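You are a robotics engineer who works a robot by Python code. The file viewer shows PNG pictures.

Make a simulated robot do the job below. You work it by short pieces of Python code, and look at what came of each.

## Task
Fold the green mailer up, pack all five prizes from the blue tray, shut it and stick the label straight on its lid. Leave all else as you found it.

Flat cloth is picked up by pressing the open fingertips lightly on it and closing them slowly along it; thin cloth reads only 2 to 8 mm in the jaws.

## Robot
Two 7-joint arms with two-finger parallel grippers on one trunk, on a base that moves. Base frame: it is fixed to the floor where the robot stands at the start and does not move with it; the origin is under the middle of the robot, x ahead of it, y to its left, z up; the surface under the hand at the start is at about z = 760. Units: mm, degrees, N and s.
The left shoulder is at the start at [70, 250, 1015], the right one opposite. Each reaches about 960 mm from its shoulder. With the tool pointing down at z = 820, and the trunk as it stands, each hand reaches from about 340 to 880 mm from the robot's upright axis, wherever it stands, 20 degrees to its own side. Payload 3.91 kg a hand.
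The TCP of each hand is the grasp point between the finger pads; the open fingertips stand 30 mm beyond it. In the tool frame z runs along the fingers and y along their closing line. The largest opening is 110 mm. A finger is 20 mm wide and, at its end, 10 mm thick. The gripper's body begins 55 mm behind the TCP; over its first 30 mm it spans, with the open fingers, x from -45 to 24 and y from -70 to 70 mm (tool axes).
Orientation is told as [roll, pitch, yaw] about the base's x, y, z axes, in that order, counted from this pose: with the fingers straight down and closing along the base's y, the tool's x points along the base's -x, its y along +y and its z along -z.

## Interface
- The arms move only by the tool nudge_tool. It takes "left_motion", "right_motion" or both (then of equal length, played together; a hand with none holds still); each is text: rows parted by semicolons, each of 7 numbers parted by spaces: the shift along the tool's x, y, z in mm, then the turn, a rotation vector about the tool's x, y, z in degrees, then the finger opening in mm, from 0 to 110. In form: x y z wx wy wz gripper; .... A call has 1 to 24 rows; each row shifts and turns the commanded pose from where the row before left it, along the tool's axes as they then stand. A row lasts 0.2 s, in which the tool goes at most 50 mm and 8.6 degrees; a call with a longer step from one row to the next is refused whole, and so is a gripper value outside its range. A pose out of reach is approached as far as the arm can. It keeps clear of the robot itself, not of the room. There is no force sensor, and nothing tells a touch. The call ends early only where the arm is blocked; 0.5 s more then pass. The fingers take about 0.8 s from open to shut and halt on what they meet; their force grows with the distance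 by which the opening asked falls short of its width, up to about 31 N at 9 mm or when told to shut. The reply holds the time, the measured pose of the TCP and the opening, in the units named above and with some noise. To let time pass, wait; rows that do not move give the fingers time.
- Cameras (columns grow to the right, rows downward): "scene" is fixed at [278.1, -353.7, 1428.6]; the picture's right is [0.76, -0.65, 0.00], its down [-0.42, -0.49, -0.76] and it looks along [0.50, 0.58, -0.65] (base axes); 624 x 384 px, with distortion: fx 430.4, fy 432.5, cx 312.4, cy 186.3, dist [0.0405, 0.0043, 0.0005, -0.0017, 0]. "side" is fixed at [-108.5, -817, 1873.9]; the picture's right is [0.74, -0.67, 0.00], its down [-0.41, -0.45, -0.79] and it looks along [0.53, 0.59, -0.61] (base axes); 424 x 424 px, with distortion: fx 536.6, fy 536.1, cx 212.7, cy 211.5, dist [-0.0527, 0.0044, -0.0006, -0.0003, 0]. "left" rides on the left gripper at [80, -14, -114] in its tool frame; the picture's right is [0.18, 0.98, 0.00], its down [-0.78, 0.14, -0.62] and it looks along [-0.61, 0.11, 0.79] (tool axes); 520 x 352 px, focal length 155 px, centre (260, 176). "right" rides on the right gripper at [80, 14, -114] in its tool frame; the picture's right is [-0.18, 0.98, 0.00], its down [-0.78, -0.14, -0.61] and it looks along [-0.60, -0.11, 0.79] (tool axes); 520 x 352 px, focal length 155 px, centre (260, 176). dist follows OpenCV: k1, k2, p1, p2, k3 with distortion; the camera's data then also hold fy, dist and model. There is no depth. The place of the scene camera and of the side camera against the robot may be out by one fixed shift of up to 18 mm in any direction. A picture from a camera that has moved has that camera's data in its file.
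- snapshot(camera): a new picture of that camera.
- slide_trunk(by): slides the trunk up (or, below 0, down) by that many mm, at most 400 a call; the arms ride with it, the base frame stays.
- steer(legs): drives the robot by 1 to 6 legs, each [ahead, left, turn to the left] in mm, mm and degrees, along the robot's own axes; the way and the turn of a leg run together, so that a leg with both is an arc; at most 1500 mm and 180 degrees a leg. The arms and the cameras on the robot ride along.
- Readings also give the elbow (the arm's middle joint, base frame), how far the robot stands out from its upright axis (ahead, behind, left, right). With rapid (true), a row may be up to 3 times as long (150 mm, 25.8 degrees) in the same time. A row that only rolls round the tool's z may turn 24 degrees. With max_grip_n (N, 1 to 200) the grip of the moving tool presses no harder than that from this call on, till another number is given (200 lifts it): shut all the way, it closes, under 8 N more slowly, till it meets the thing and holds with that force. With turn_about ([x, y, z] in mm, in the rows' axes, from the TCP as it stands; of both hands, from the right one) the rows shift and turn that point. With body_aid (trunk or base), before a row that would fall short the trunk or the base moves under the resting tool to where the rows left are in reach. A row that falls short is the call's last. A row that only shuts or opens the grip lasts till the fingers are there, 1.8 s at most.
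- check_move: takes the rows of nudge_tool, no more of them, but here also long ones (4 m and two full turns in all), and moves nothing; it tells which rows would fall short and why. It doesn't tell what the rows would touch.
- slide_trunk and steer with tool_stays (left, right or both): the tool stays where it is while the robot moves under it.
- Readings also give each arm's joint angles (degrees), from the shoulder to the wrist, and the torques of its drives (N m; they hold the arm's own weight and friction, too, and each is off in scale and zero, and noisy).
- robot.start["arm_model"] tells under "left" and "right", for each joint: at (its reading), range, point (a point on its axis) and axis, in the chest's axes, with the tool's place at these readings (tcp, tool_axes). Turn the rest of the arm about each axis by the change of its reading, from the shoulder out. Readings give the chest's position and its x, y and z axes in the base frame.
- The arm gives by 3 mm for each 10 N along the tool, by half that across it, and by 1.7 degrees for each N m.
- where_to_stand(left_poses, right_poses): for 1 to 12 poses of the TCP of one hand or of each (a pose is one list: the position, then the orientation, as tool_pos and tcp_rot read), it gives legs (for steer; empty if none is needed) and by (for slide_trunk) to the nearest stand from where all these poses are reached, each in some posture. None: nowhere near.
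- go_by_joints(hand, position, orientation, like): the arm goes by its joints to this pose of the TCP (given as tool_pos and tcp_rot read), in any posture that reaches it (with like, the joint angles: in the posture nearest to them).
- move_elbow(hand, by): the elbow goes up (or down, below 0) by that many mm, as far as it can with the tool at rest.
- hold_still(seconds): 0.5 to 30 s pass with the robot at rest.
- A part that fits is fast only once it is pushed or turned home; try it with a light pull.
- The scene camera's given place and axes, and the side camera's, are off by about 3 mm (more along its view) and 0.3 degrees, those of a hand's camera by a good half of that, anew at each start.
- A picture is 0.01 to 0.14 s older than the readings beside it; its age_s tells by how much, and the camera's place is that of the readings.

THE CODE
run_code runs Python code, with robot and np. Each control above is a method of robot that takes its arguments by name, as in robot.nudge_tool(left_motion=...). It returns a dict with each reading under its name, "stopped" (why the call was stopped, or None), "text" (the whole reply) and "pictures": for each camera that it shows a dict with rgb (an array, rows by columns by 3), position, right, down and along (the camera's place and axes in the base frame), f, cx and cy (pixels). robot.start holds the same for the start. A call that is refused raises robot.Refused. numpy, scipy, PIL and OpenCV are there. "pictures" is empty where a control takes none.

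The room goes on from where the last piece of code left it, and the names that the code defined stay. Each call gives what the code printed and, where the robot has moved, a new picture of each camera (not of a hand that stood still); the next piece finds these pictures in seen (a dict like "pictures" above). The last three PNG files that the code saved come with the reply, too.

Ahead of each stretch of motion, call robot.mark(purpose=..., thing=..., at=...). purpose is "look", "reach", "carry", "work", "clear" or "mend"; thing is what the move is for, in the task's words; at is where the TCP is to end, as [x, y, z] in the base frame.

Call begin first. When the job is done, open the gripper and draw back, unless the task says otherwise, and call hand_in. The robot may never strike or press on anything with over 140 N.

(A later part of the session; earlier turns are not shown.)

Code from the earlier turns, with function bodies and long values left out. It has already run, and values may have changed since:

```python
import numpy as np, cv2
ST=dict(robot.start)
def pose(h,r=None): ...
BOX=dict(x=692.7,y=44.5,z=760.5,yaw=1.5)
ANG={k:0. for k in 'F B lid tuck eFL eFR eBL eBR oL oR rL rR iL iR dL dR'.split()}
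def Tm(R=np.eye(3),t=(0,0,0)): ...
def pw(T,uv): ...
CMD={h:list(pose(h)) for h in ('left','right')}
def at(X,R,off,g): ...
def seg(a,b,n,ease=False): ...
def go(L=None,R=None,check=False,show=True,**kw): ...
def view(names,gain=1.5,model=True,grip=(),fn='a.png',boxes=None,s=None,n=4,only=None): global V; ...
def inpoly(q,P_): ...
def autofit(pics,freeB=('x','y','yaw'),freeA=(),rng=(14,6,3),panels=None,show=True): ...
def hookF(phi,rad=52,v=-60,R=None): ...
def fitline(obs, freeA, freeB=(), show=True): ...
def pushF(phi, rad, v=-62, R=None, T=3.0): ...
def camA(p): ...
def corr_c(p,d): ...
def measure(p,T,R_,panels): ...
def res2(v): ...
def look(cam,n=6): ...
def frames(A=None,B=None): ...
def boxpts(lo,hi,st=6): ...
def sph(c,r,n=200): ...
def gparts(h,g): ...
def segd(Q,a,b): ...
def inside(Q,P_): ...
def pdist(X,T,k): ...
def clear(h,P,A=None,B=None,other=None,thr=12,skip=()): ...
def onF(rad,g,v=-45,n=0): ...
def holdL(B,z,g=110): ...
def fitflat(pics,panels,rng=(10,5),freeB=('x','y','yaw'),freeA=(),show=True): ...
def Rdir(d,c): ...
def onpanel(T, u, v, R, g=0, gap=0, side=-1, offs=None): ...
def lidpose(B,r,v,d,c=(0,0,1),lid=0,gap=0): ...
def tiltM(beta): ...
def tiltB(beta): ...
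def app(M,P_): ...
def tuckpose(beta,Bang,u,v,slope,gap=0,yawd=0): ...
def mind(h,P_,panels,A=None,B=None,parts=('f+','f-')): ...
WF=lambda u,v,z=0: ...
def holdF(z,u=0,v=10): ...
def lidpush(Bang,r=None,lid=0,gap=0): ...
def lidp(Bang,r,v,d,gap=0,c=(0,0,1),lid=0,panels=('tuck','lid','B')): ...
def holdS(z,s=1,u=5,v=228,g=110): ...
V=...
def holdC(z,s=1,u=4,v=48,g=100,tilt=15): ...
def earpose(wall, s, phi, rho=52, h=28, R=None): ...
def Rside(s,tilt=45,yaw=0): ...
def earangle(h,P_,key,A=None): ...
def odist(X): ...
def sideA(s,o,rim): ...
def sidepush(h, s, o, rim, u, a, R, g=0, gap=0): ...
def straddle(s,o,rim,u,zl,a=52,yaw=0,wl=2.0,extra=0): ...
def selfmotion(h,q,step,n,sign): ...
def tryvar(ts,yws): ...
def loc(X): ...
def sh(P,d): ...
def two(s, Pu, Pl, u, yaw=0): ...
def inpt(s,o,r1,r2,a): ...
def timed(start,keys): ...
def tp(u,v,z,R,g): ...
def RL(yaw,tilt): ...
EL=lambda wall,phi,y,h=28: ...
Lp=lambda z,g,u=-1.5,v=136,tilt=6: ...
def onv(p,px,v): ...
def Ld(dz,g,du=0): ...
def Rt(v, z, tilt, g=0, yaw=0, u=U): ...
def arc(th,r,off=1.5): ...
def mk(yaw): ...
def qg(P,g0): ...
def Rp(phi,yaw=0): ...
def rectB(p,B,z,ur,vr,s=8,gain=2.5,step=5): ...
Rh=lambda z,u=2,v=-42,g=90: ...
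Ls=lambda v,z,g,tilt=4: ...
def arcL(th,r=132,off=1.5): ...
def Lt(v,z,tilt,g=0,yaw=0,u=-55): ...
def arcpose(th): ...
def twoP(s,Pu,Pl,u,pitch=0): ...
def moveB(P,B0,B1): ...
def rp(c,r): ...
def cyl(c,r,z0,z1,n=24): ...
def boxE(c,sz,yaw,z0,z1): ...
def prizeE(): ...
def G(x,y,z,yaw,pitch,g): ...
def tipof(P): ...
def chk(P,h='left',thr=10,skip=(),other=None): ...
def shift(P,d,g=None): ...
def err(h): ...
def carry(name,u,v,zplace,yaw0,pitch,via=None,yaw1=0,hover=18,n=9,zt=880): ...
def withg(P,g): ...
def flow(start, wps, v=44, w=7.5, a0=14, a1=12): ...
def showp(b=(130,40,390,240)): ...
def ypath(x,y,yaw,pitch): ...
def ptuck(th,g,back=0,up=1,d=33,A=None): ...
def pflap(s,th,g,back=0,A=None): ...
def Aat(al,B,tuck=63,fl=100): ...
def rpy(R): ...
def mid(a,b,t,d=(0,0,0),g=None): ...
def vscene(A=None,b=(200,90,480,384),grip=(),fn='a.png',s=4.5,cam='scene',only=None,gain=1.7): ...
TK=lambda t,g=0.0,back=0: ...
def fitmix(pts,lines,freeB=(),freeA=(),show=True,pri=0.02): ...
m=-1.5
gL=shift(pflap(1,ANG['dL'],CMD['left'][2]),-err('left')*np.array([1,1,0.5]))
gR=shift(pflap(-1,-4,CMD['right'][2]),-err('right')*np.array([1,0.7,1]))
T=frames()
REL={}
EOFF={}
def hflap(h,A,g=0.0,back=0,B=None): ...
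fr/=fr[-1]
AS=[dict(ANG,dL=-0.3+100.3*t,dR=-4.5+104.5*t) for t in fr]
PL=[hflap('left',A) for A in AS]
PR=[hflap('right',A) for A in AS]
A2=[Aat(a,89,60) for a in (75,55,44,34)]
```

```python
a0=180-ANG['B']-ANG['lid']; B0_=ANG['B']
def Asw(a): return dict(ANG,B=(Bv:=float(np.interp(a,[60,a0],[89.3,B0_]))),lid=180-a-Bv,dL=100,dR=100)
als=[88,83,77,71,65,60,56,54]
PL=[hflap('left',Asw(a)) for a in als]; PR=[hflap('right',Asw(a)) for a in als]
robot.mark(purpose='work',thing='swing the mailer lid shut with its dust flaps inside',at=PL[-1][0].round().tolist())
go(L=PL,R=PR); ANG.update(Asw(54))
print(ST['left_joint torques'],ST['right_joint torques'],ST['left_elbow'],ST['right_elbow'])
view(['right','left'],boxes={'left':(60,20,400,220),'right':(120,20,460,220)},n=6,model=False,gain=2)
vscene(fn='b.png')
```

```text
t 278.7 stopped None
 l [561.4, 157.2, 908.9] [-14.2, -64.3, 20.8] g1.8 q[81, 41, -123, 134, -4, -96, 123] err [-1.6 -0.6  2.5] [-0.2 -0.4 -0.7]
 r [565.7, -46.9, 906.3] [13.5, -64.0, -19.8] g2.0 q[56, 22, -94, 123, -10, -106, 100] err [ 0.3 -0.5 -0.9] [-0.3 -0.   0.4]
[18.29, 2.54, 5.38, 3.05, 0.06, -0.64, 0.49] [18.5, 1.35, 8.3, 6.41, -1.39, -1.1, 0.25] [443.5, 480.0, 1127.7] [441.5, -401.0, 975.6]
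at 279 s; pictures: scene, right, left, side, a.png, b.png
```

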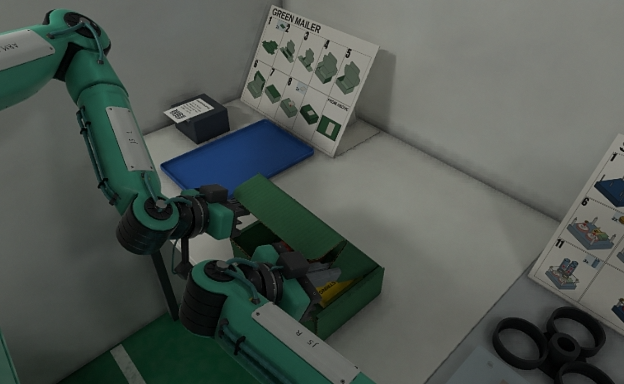

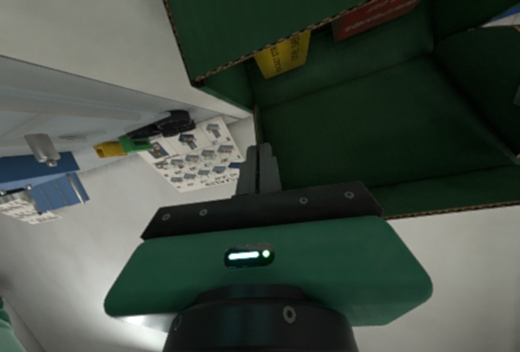

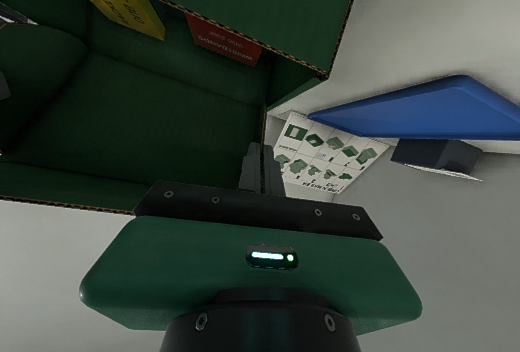

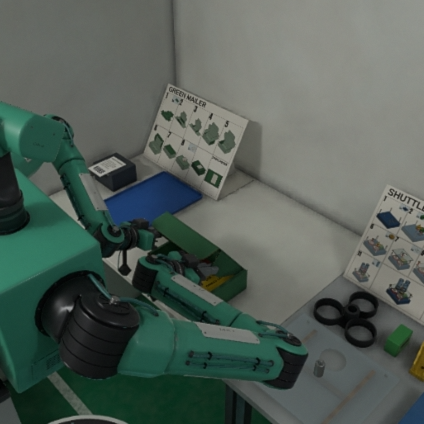

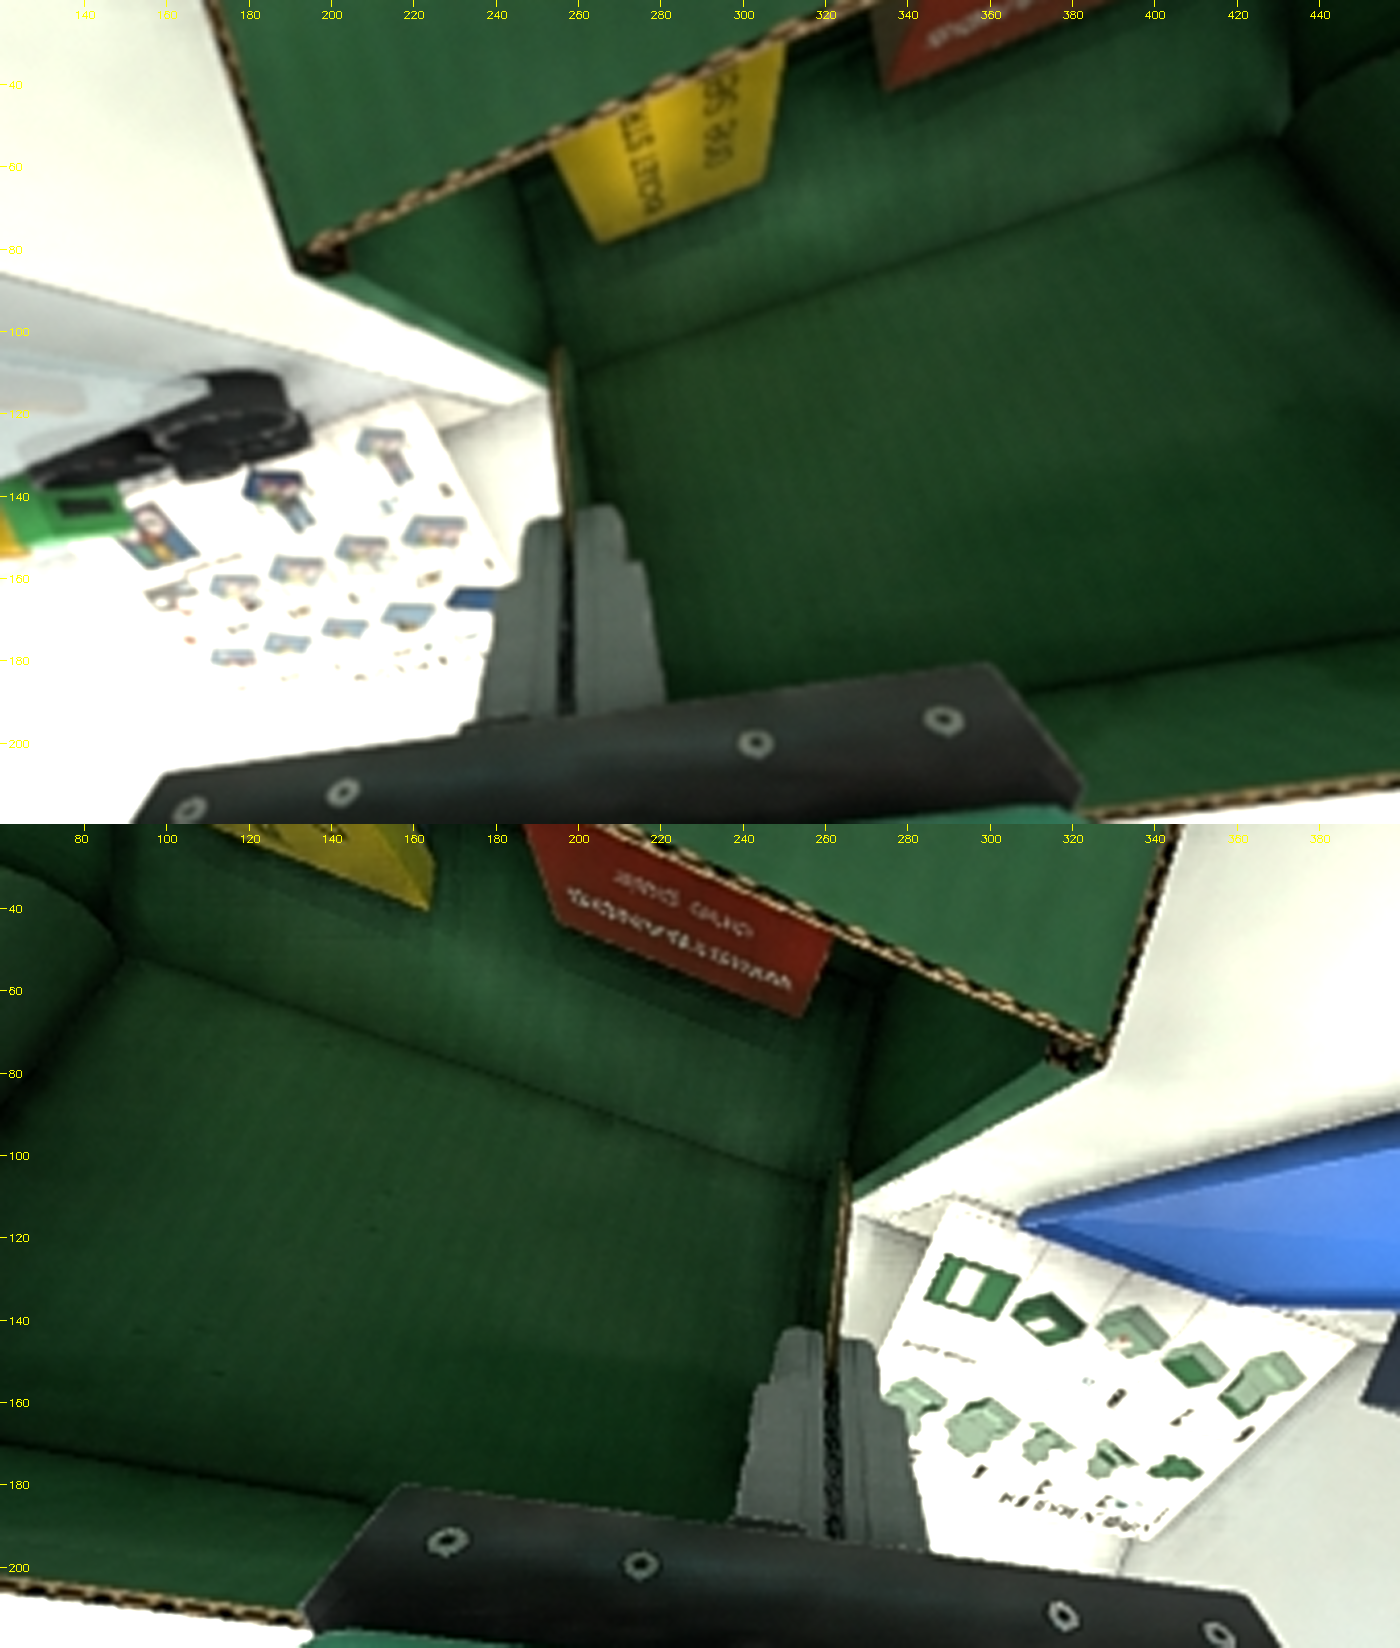

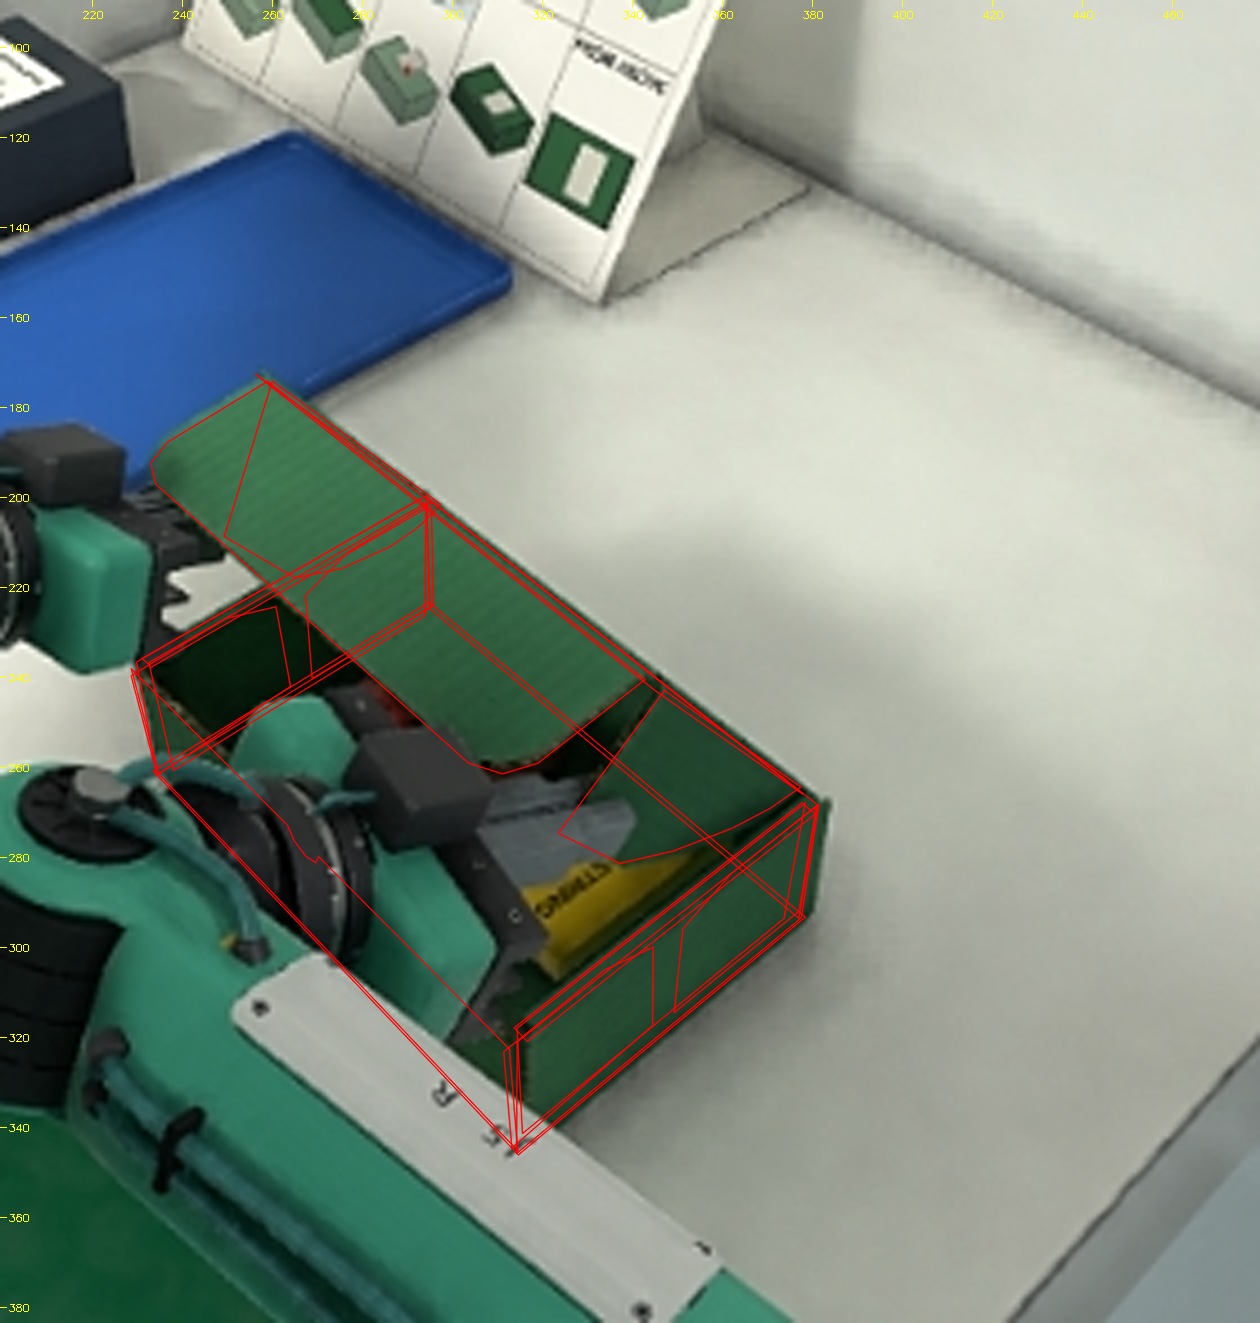

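```python
BOXs=dict(BOX); ANGs=dict(ANG)
pL,pR=V['left'],V['right']
pts=[(pL,'F',(-151,121,m),(327,75)),(pR,'F',(-151,-121,m),(193,81.5))]
lines=[(pL,'F',(-151,121,m),(-151,20,m),(262,45.5)),(pR,'F',(-151,-121,m),(-151,-20,m),(260,50.5)),(pL,'F',(-151,121,m),(-80,121,m),(341,30)),(pR,'F',(-151,-121,m),(-80,-121,m),(176,32))]
fitmix(pts,lines,('x','y','yaw','z'),('F',),pri=0.1)
BOXn=dict(BOX); ANGn=dict(ANG); BOX.update(BOXs); ANG.update(ANGs)
for a in (40,37,35,34,33):
    A=Asw(a); 
    pl_,pr_=shift(hflap('left',A,3),err('left')),shift(hflap('right',A,3),err('right'))
    print(a,'L',clear('left',pl_,dict(A,F=ANGn['F']),BOXn,thr=16,skip=('dL','tuck')),'| R',clear('right',pr_,dict(A,F=ANGn['F']),BOXn,thr=16,skip=('dR','tuck')))
```

```text
{'x': 611.7, 'y': 54.4, 'yaw': 0.2, 'z': 766.5} {'F': 89.8} [-0.2 -0.  -0.4 -0.2 -0.3 -0.8 -0.3 -0.4]
40 L  | R 
37 L f+-oL 15, f+-rL 13, f+-iL 13 | R f--oR 14, f--rR 11, f--iR 11
35 L f+-F 14, f+-eFL 15, f+-oL 12, f+-rL 9, f+-iL 9 | R f+-F 16, f--F 13, f--eFR 14, f--oR 11, f--rR 7, f--iR 7
34 L f+-F 12, f+-eFL 13, f+-oL 10, f+-rL 7, f+-iL 7, f--F 14, f--rL 15, f--iL 15 | R f+-F 13, f+-rR 16, f+-iR 16, f--F 10, f--eFR 12, f--oR 9, f--rR 5, f--iR 5
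33 L f+-F 9, f+-eFL 10, f+-oL 8, f+-rL 5, f+-iL 5, f--F 12, f--rL 14, f--iL 14 | R f+-F 10, f+-rR 15, f+-iR 15, f--F 7, f--eFR 9, f--oR 7, f--rR 4, f--iR 4
at 279 s; pictures: none, as the robot has not moved
```

```python
als=[51,46,41,37,35]
PL=[hflap('left',Asw(a)) for a in als]; PR=[hflap('right',Asw(a)) for a in als]
robot.mark(purpose='work',thing='swing the mailer lid shut with its dust flaps inside',at=PL[-1][0].round().tolist())
go(L=PL,R=PR); ANG.update(Asw(35))
print(ST['left_joint torques'],ST['right_joint torques'],ST['left_elbow'],ST['right_elbow'])
view(['right','left'],boxes={'left':(60,20,400,220),'right':(120,20,460,220)},n=6,model=True,gain=2)
vscene(fn='b.png')
```

```text
t 280.1 stopped None
 l [545.3, 156.4, 864.2] [-53.3, -79.8, 58.7] g1.8 q[64, 40, -122, 126, -36, -104, 123] err [-0.8 -1.2  3.8] [ 0.1 -0.3 -0.4]
 r [548.9, -48.1, 860.5] [52.0, -79.5, -56.6] g2.1 q[50, 21, -104, 115, -38, -105, 107] err [-0.4 -1.5 -1.4] [-0.3  0.1  0.5]
[16.34, 3.68, 5.58, 4.2, -0.31, -0.65, 0.55] [14.59, 1.06, 6.71, 5.89, -1.23, -0.96, 0.41] [413.6, 468.9, 1035.6] [413.4, -396.9, 937.5]
at 280 s; pictures: scene, right, left, side, a.png, b.png
```

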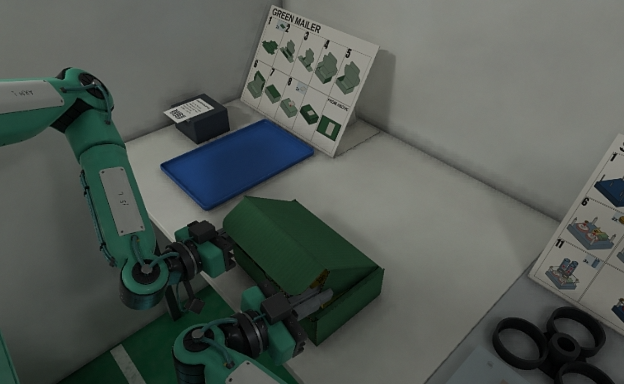

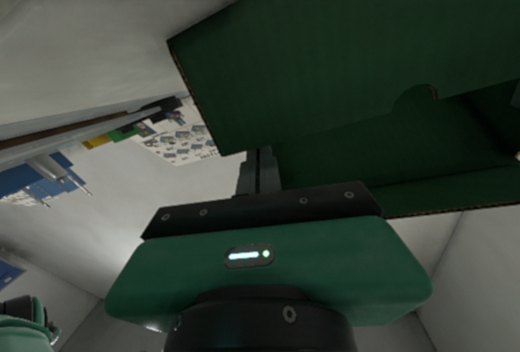

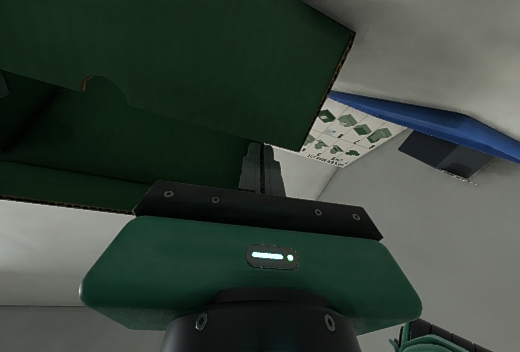

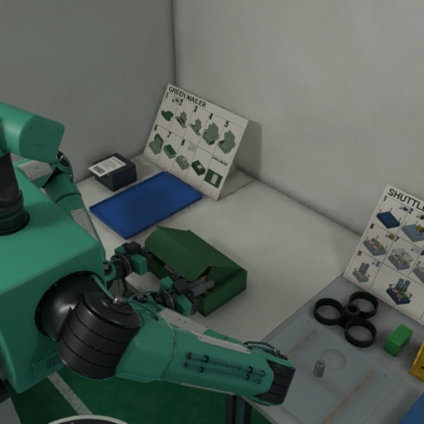

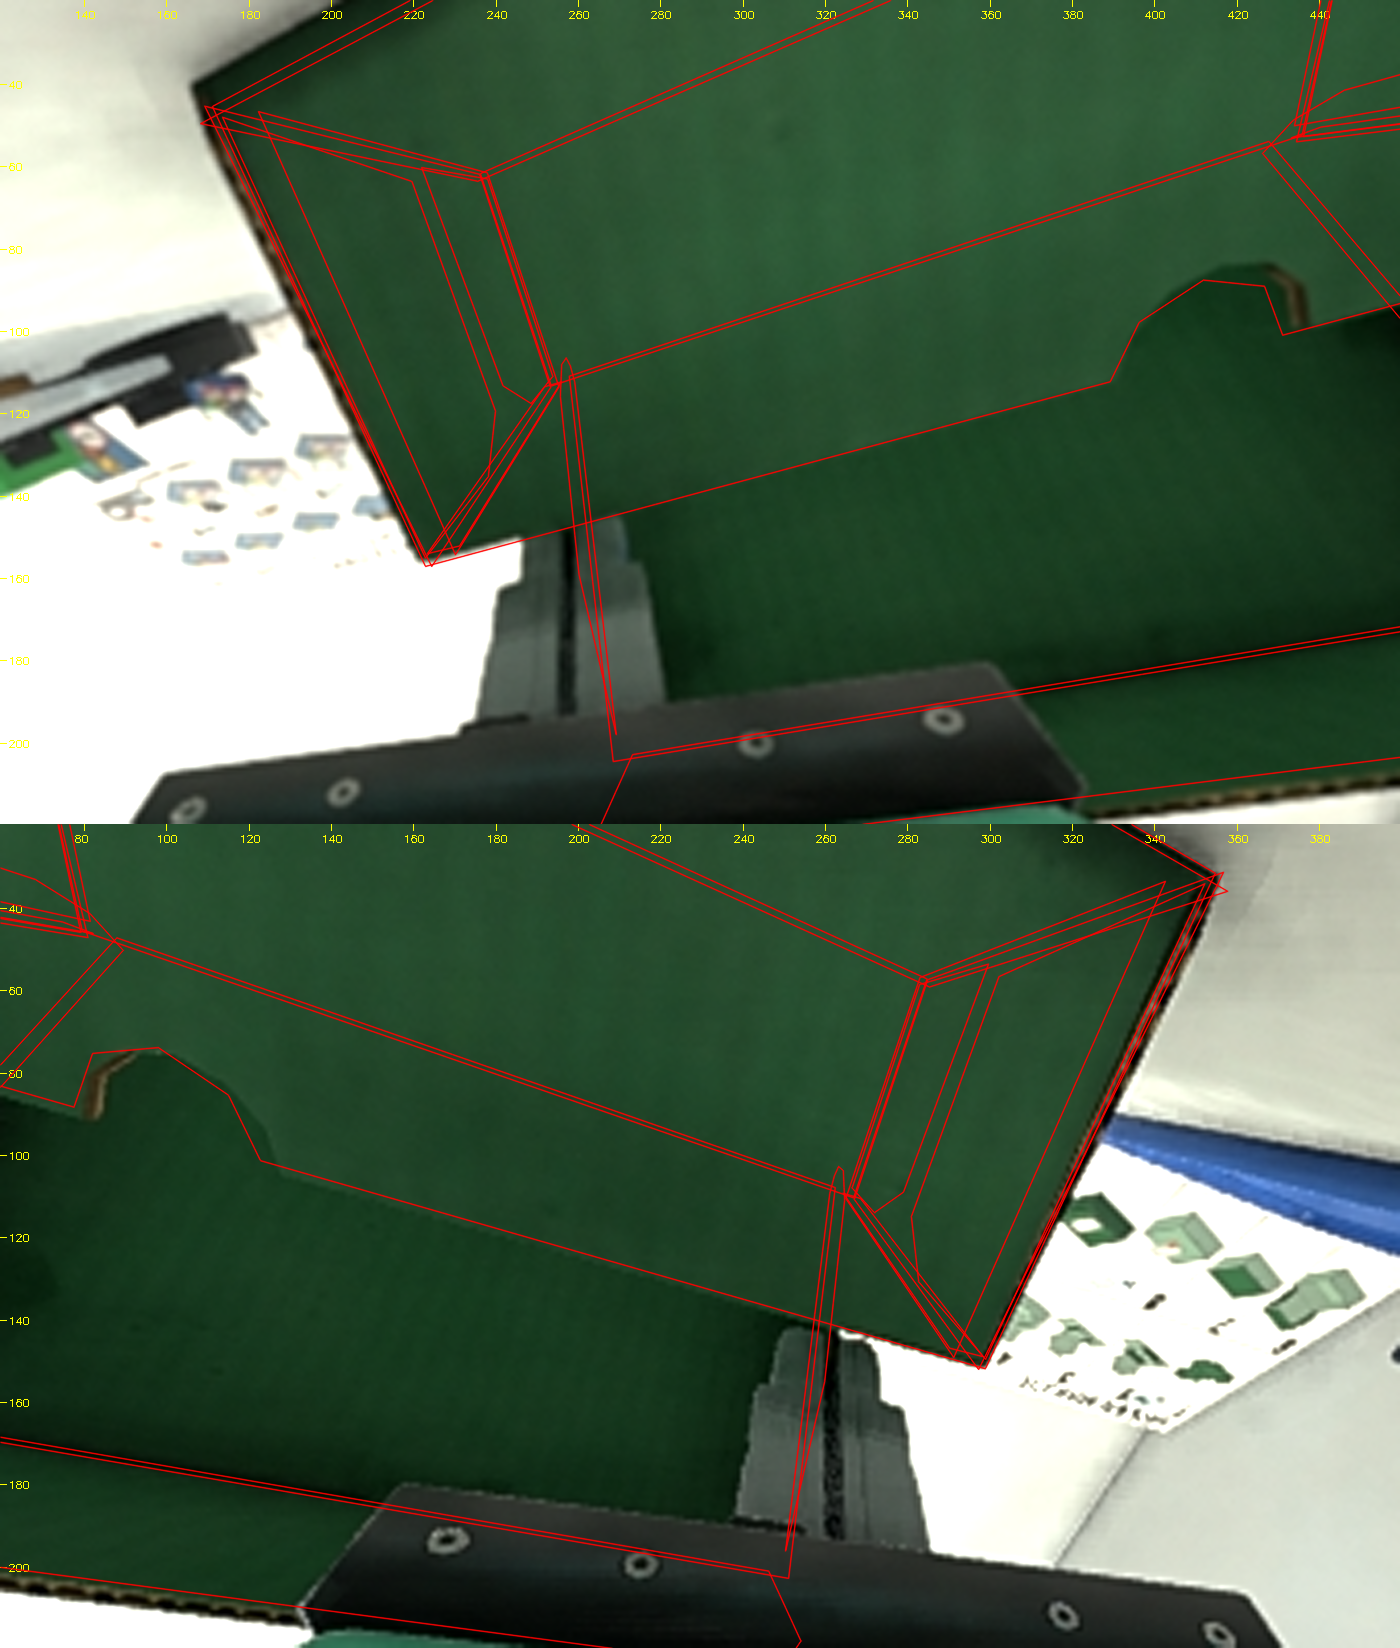

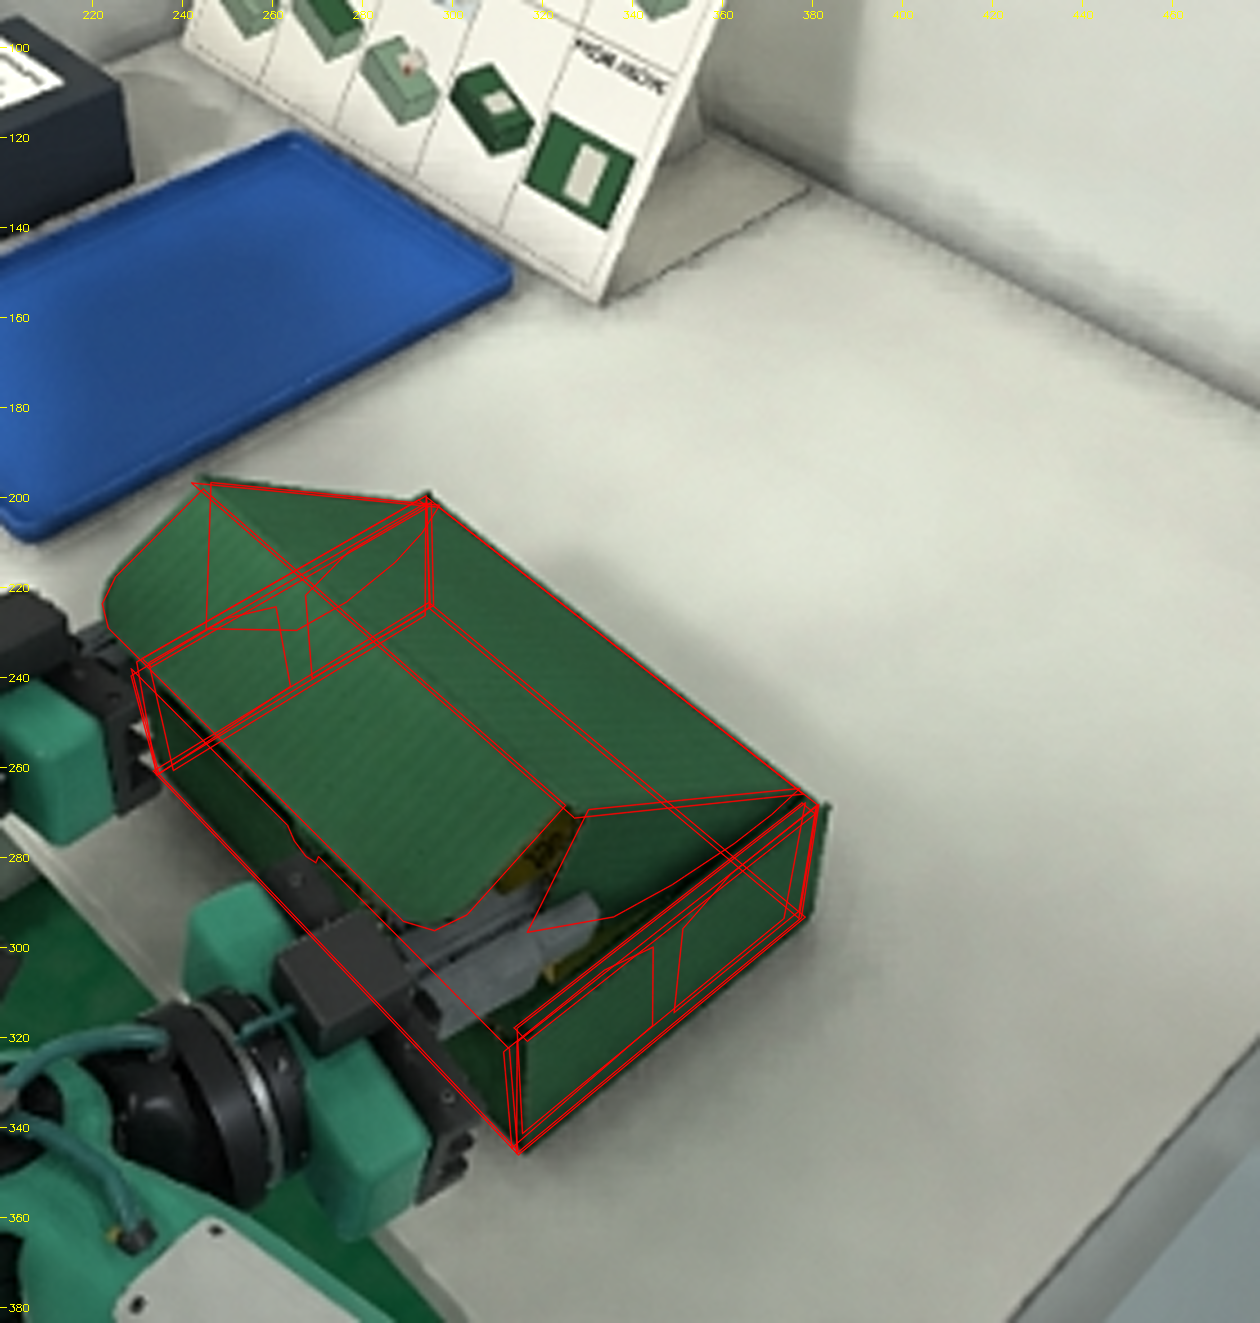

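```python
BOX.update(x=613.0,y=54.3,yaw=0.4); ANG.update(B=90,lid=55,F=87.5,tuck=59)
A35=dict(ANG,dR=88)
def Al(a,tuck=None,**k): return dict(ANG,B=90,lid=90-a,**({} if tuck is None else {'tuck':tuck}),**k)
RP=Rp(15)
def presser(a,gap=0,r=90,v=-38,R=None): return onpanel(frames(Al(a))['lid'],152+r,v,RP if R is None else R,0.0,gap)
r0=CMD['right']; r1=[r0[0],r0[1],22.0]
w1=shift(r1,-r0[1][:,2]*34+np.array([0,-1,1]))
PR=flow(r1,[w1,tp(-80,-138,872,Rp(76,-8),16),tp(-66,-142,925,Rp(58,-6),6),tp(-32,-100,950,Rp(36,-3),0),tp(-4,-50,925,Rp(20,0),0),presser(35,5)])
PR=qg(PR,22.0); PR=[[p[0],p[1],(0.0 if p[2]<4 else p[2])] for p in PR]
print(len(PR),[(i,c) for i,c in enumerate(clear('right',b,A35,other=pose('left'),thr=12) for b in [r1]+PR) if c],[round(p[2]) for p in PR])
r=go(R=PR+[presser(20),presser(0)],check=True)
```

```text
64 [(0, 'f--eFR 12, f--oR 9, f--rR 9, f--iR 9, f--dR -1, body-tuck 5'), (1, 'f--oR 10, f--rR 10, f--iR 10, f--dR -1'), (2, 'f--dR 11'), (3, 'f+-tuck 7'), (4, 'f+-tuck -1, f--tuck 8'), (5, 'f+-tuck -1, f--tuck 3'), (6, 'f+-tuck -1, f--tuck 3'), (64, 'f+-lid 5, f--lid 5')] [22, 22, 22, 22, 22, 22, 22, 22, 22, 22, 22, 22, 22, 22, 22, 22, 22, 22, 22, 22, 19, 19, 19, 19, 19, 19, 19, 14, 10, 7, 7, 0, 0, 0, 0, 0, 0, 0, 0, 0, 0, 0, 0, 0, 0, 0, 0, 0, 0, 0, 0, 0, 0, 0, 0, 0, 0, 0, 0, 0, 0, 0, 0, 0]
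66 rows: right hand would fall short: row 6, 7, 8, 9, 10, 11, 12, 13, 14, 15, 16, 17, 18, 19, 20, 21, 22, 23, 24 (row 6: the arm would meet the robot's body; short by 4.0 mm and 0.0 degrees; another posture of the arm reaches the last pose; with body_aid the robot looks for a place from which the rows are in reach)
at 280 s; pictures: scene, side
```

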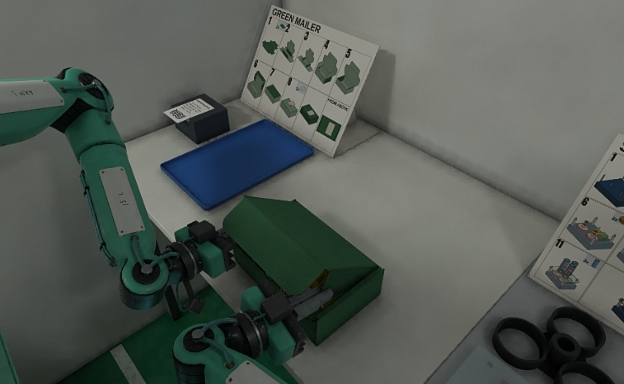

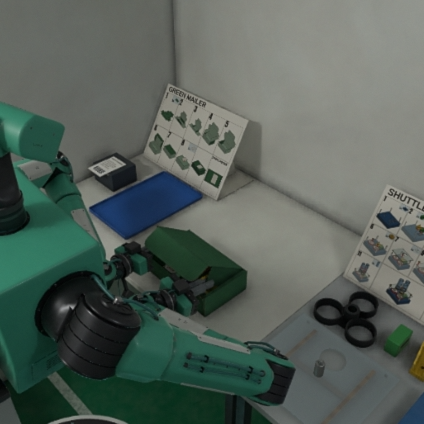

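```python
def tq(u,v,z,R,g): return tp(u,v,z-BOX['z'],R,g)
PR=flow(r1,[w1,tq(-72,-146,868,Rp(77,-8),16),tq(-62,-150,915,Rp(58,-6),6),tq(-32,-112,950,Rp(36,-3),0),tq(-4,-52,925,Rp(20,0),0),presser(35,5)])
PR=qg(PR,22.0); PR=[[p[0],p[1],(0.0 if p[2]<4 else p[2])] for p in PR]
print(len(PR),[(i,c) for i,c in enumerate(clear('right',b,A35,other=pose('left'),thr=12) for b in [r1]+PR) if c],[round(p[2]) for p in PR])
r=go(R=PR+[presser(20),presser(0)],check=True)
```

```text
14 [(0, 'f--eFR 12, f--oR 9, f--rR 9, f--iR 9, f--dR -1, body-tuck 5'), (1, 'f--oR 11, f--rR 11, f--iR 11, f--dR -1'), (2, 'f--dR 12'), (13, 'f+-lid 9, f--lid 9'), (14, 'f+-lid 5, f--lid 5')] [22, 22, 18, 14, 10, 7, 7, 0, 0, 0, 0, 0, 0, 0]
16 rows: every row is in reach
at 280 s; pictures: scene, side
```

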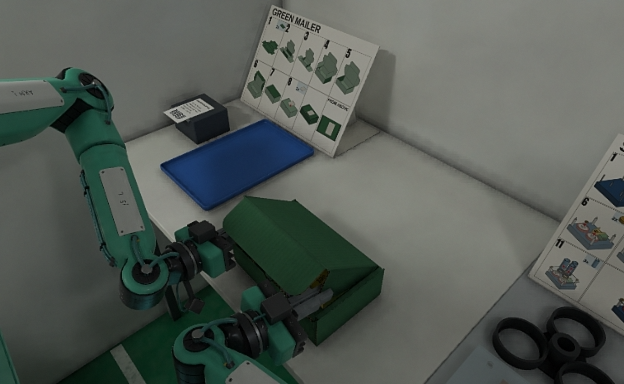

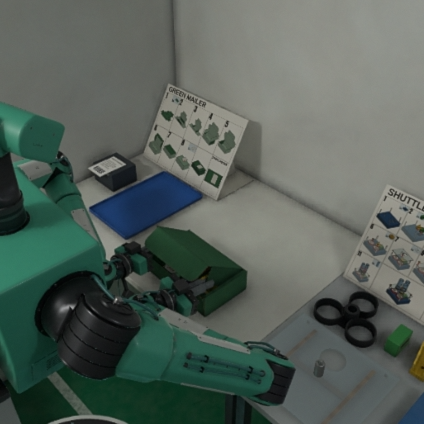

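```python
r1=[r0[0],r0[1],27.0]
PR=[[p[0],p[1],27.0 if i<4 else 0.0] for i,p in enumerate(PR)]
print([(i,c) for i,c in enumerate(clear('right',b,A35,other=pose('left'),thr=10) for b in [r1]+PR) if c])
robot.mark(purpose='clear',thing='right dust flap of the mailer lid',at=w1[0].round().tolist())
go(R=[r1],show=False)
robot.mark(purpose='reach',thing='top of the mailer lid',at=PR[-1][0].round().tolist())
go(R=PR); ANG['dR']=88
view(['right','left'],n=6,model=True,gain=1.7)
vscene(fn='b.png',grip=('right',))
```

```text
[(0, 'f--oR 9, f--rR 9, f--iR 9, f--dR -1, body-tuck 5'), (1, 'f--dR -1'), (13, 'f+-lid 9, f--lid 9'), (14, 'f+-lid 5, f--lid 5')]
t 284.9 stopped None
 l [543.7, 157.5, 862.7] [-54.1, -79.9, 59.7] g1.8 q[63, 39, -122, 124, -37, -104, 124] err [-2.4 -0.1  2.3] [ 0.1 -0.4 -0.2]
 r [617.8, 17.4, 925.6] [-0.1, -15.1, 0.3] g0.2 q[60, 11, -69, 100, 47, -104, 74] err [-2.1  1.1 -1.4] [-0.1 -0.1 -0.1]
at 285 s; pictures: scene, right, side, a.png, b.png
```

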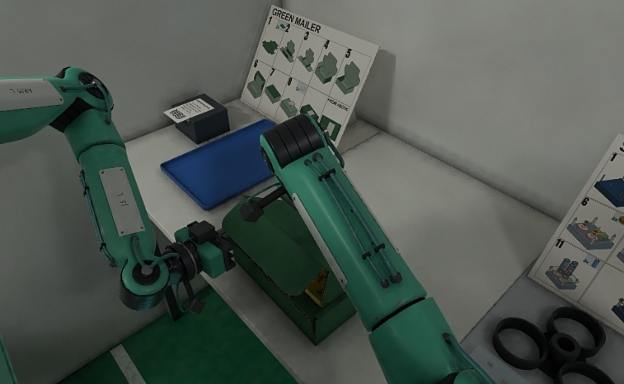

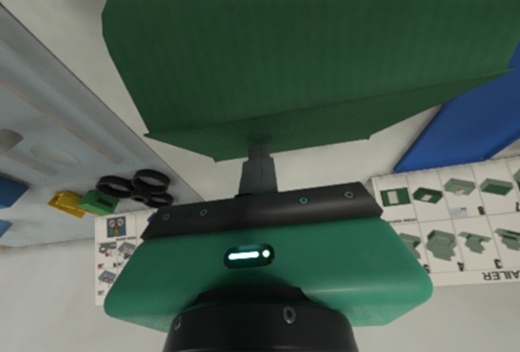

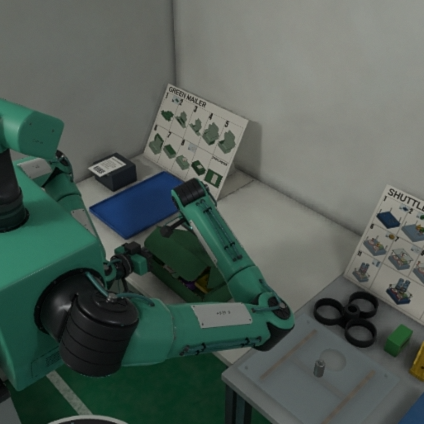

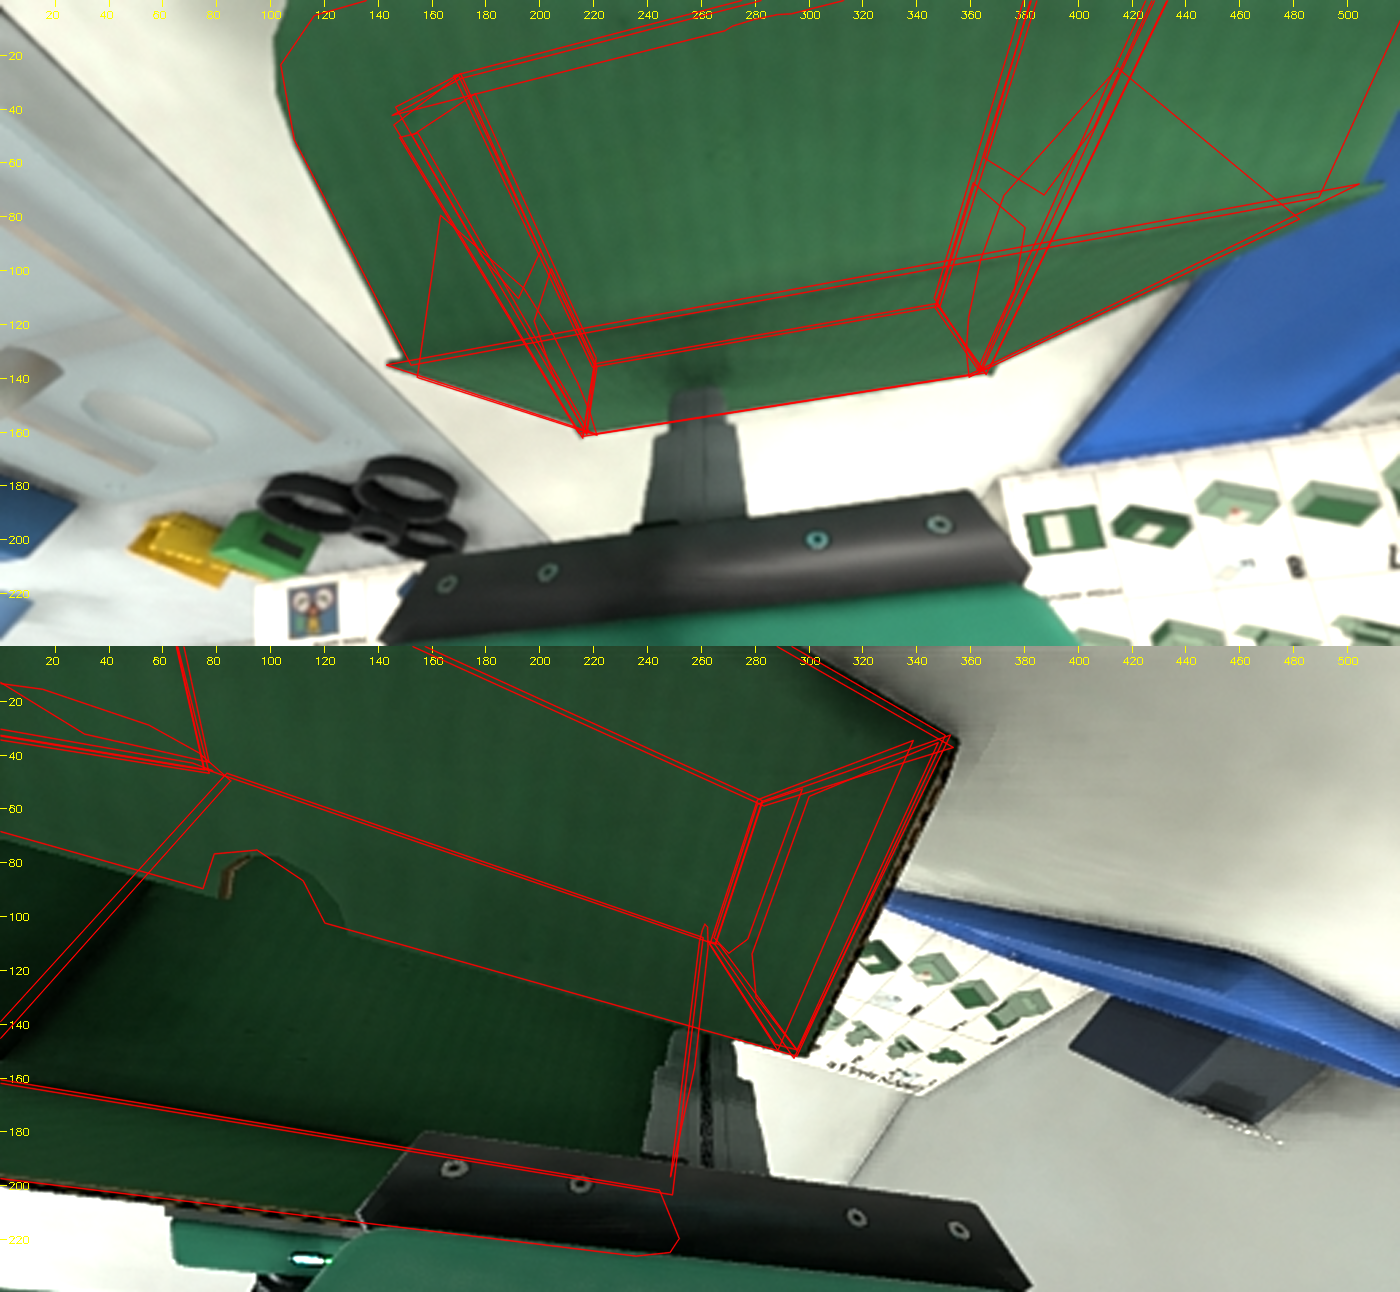

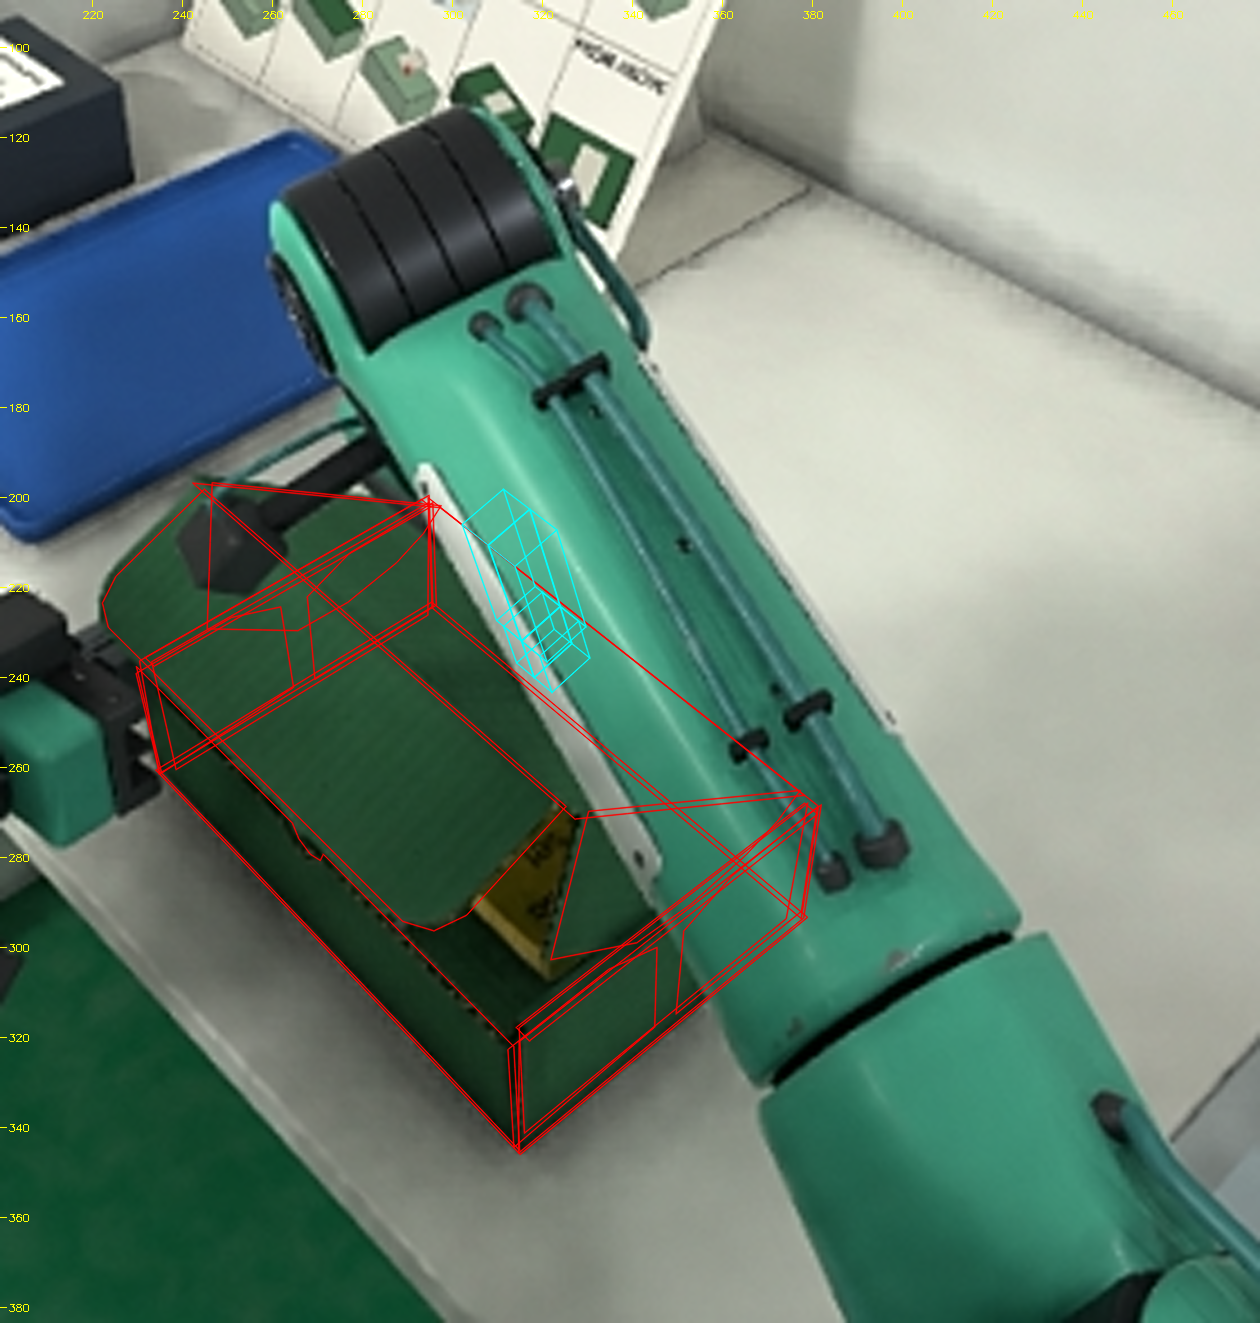

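```python
BOX.update(x=613.0,y=55.3,yaw=0.2)
RT=Rp(83,0); VP=42
def pusher(a,th,l,gap=0):
    T=frames(Al(a,th))['tuck']; return at(pw(T,(306.5+l,VP,-3-gap)),RT,(10,0,30),0.0)
l0=CMD['left']; l1=[l0[0],l0[1],27.0]
w1=shift(l1,-l0[1][:,2]*34+np.array([0,2,1]))
PL=flow(l1,[w1,tq(-78,148,874,Rp(82,9),0),tq(-90,146,915,Rp(81,7),0),tq(-99,108,934,Rp(82,4),0),tq(-102,62,924,RT,0),pusher(35,59,53,6)])
PL=[[p[0],p[1],27.0 if i<4 else 0.0] for i,p in enumerate(PL)]
A35=Al(35,59,dL=88,dR=88)
print(len(PL),[(i,c) for i,c in enumerate(clear('left',b,A35,other=presser(35),thr=11) for b in [l1]+PL) if c])
S=[(34.5,66,53),(34,76,53),(33,86,53.5),(31.5,95,54),(29.5,102,54),(27.5,105.5,54),(26,106,54)]
P2=[pusher(*s) for s in S]; R2=[presser(s[0]) for s in S]
print([(i,c) for i,c in enumerate(clear('left',b,Al(s[0],s[1]),other=r_,thr=14,skip=('tuck',)) for b,s,r_ in zip(P2,S,R2)) if c])
print([loc(tipof(p)) for p in P2])
r=go(L=PL+P2+[pusher(17,101,41),shift(pusher(17,101,41),(-25,0,5))],R=[presser(35)]*len(PL)+R2+[presser(17),presser(0)],check=True)
```

```text
8 [(0, 'f+-eFL 11, f+-oL 8, f+-rL 8, f+-iL 8, f+-dL -0, body-tuck 6'), (1, 'f+-oL 9, f+-rL 9, f+-iL 10, f+-dL 1'), (7, 'f+-tuck 10, f--tuck 10'), (8, 'f+-tuck 6, f--tuck 6')]
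[]
[array([-92.1,  42. , 141.5]), array([-87.3,  42. , 132.5]), array([-81.8,  42. , 122.7]), array([-76. ,  42. , 113.5]), array([-70.9,  42. , 105.5]), array([-68.5,  42. ,  99.3]), array([-68.5,  42. ,  95.2])]
17 rows: every row is in reach
at 285 s; pictures: scene, side
```

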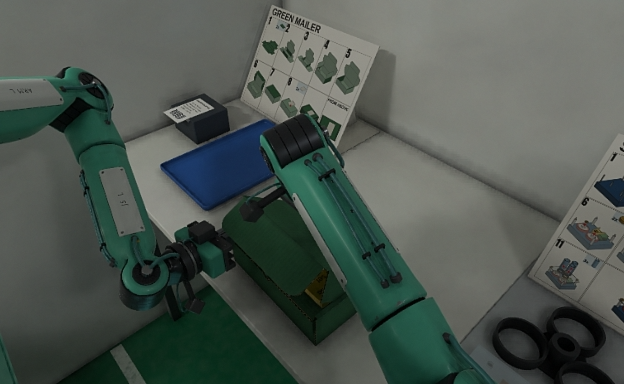

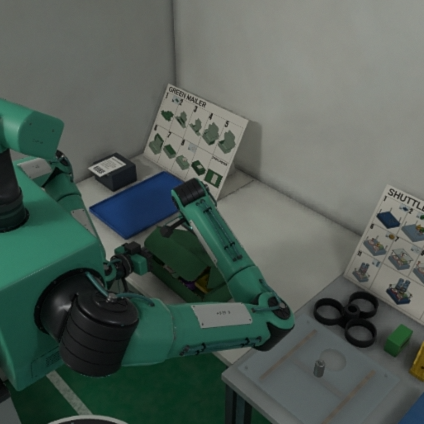

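```python
PL=flow(l1,[w1,tq(-78,150,874,Rp(82,9),0),tq(-90,148,917,Rp(81,7),0),tq(-99,110,938,Rp(82,4),0),tq(-102,62,926,RT,0),pusher(35,59,53,6)],v=30,a0=12,a1=10)
PL=[[p[0],p[1],27.0 if i<4 else 0.0] for i,p in enumerate(PL)]
print(len(PL),[(i,c) for i,c in enumerate(clear('left',b,A35,other=presser(35),thr=13) for b in [l1]+PL) if c])
eRo=np.array([1.5,0,0.8])
g=shift(presser(35,0),eRo)
robot.mark(purpose='work',thing='hold the mailer lid down',at=g[0].round().tolist())
go(R=[g],show=False)
robot.mark(purpose='clear',thing='left dust flap of the mailer lid',at=w1[0].round().tolist())
go(L=[l1],show=False)
robot.mark(purpose='reach',thing='tuck flap of the mailer lid',at=PL[-1][0].round().tolist())
go(L=PL); ANG['dL']=88
view(['right','left'],n=6,model=True,gain=1.7)
vscene(fn='b.png',grip=('left',))
```

```text
10 [(0, 'f+-eFL 11, f+-oL 8, f+-rL 8, f+-iL 8, f+-dL -0, body-tuck 6'), (1, 'f+-eFL 12, f+-oL 9, f+-rL 9, f+-iL 9, f+-dL 0'), (2, 'f+-oL 13, f+-rL 13'), (9, 'f+-tuck 10, f--tuck 10'), (10, 'f+-tuck 6, f--tuck 6')]
t 289.1 stopped None
 l [487.4, 96.0, 924.0] [-1.0, -82.6, 1.1] g0.0 q[43, 38, -100, 136, -46, -101, 90] err [ 1.1 -0.9  1.7] [-0.1  0.4 -0.1]
 r [617.9, 17.8, 922.0] [0.0, -15.3, 0.5] g0.2 q[60, 11, -69, 100, 46, -104, 74] err [-0.5  0.5 -1.7] [ 0.  -0.3  0.1]
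at 289 s; pictures: scene, left, side, a.png, b.png
```

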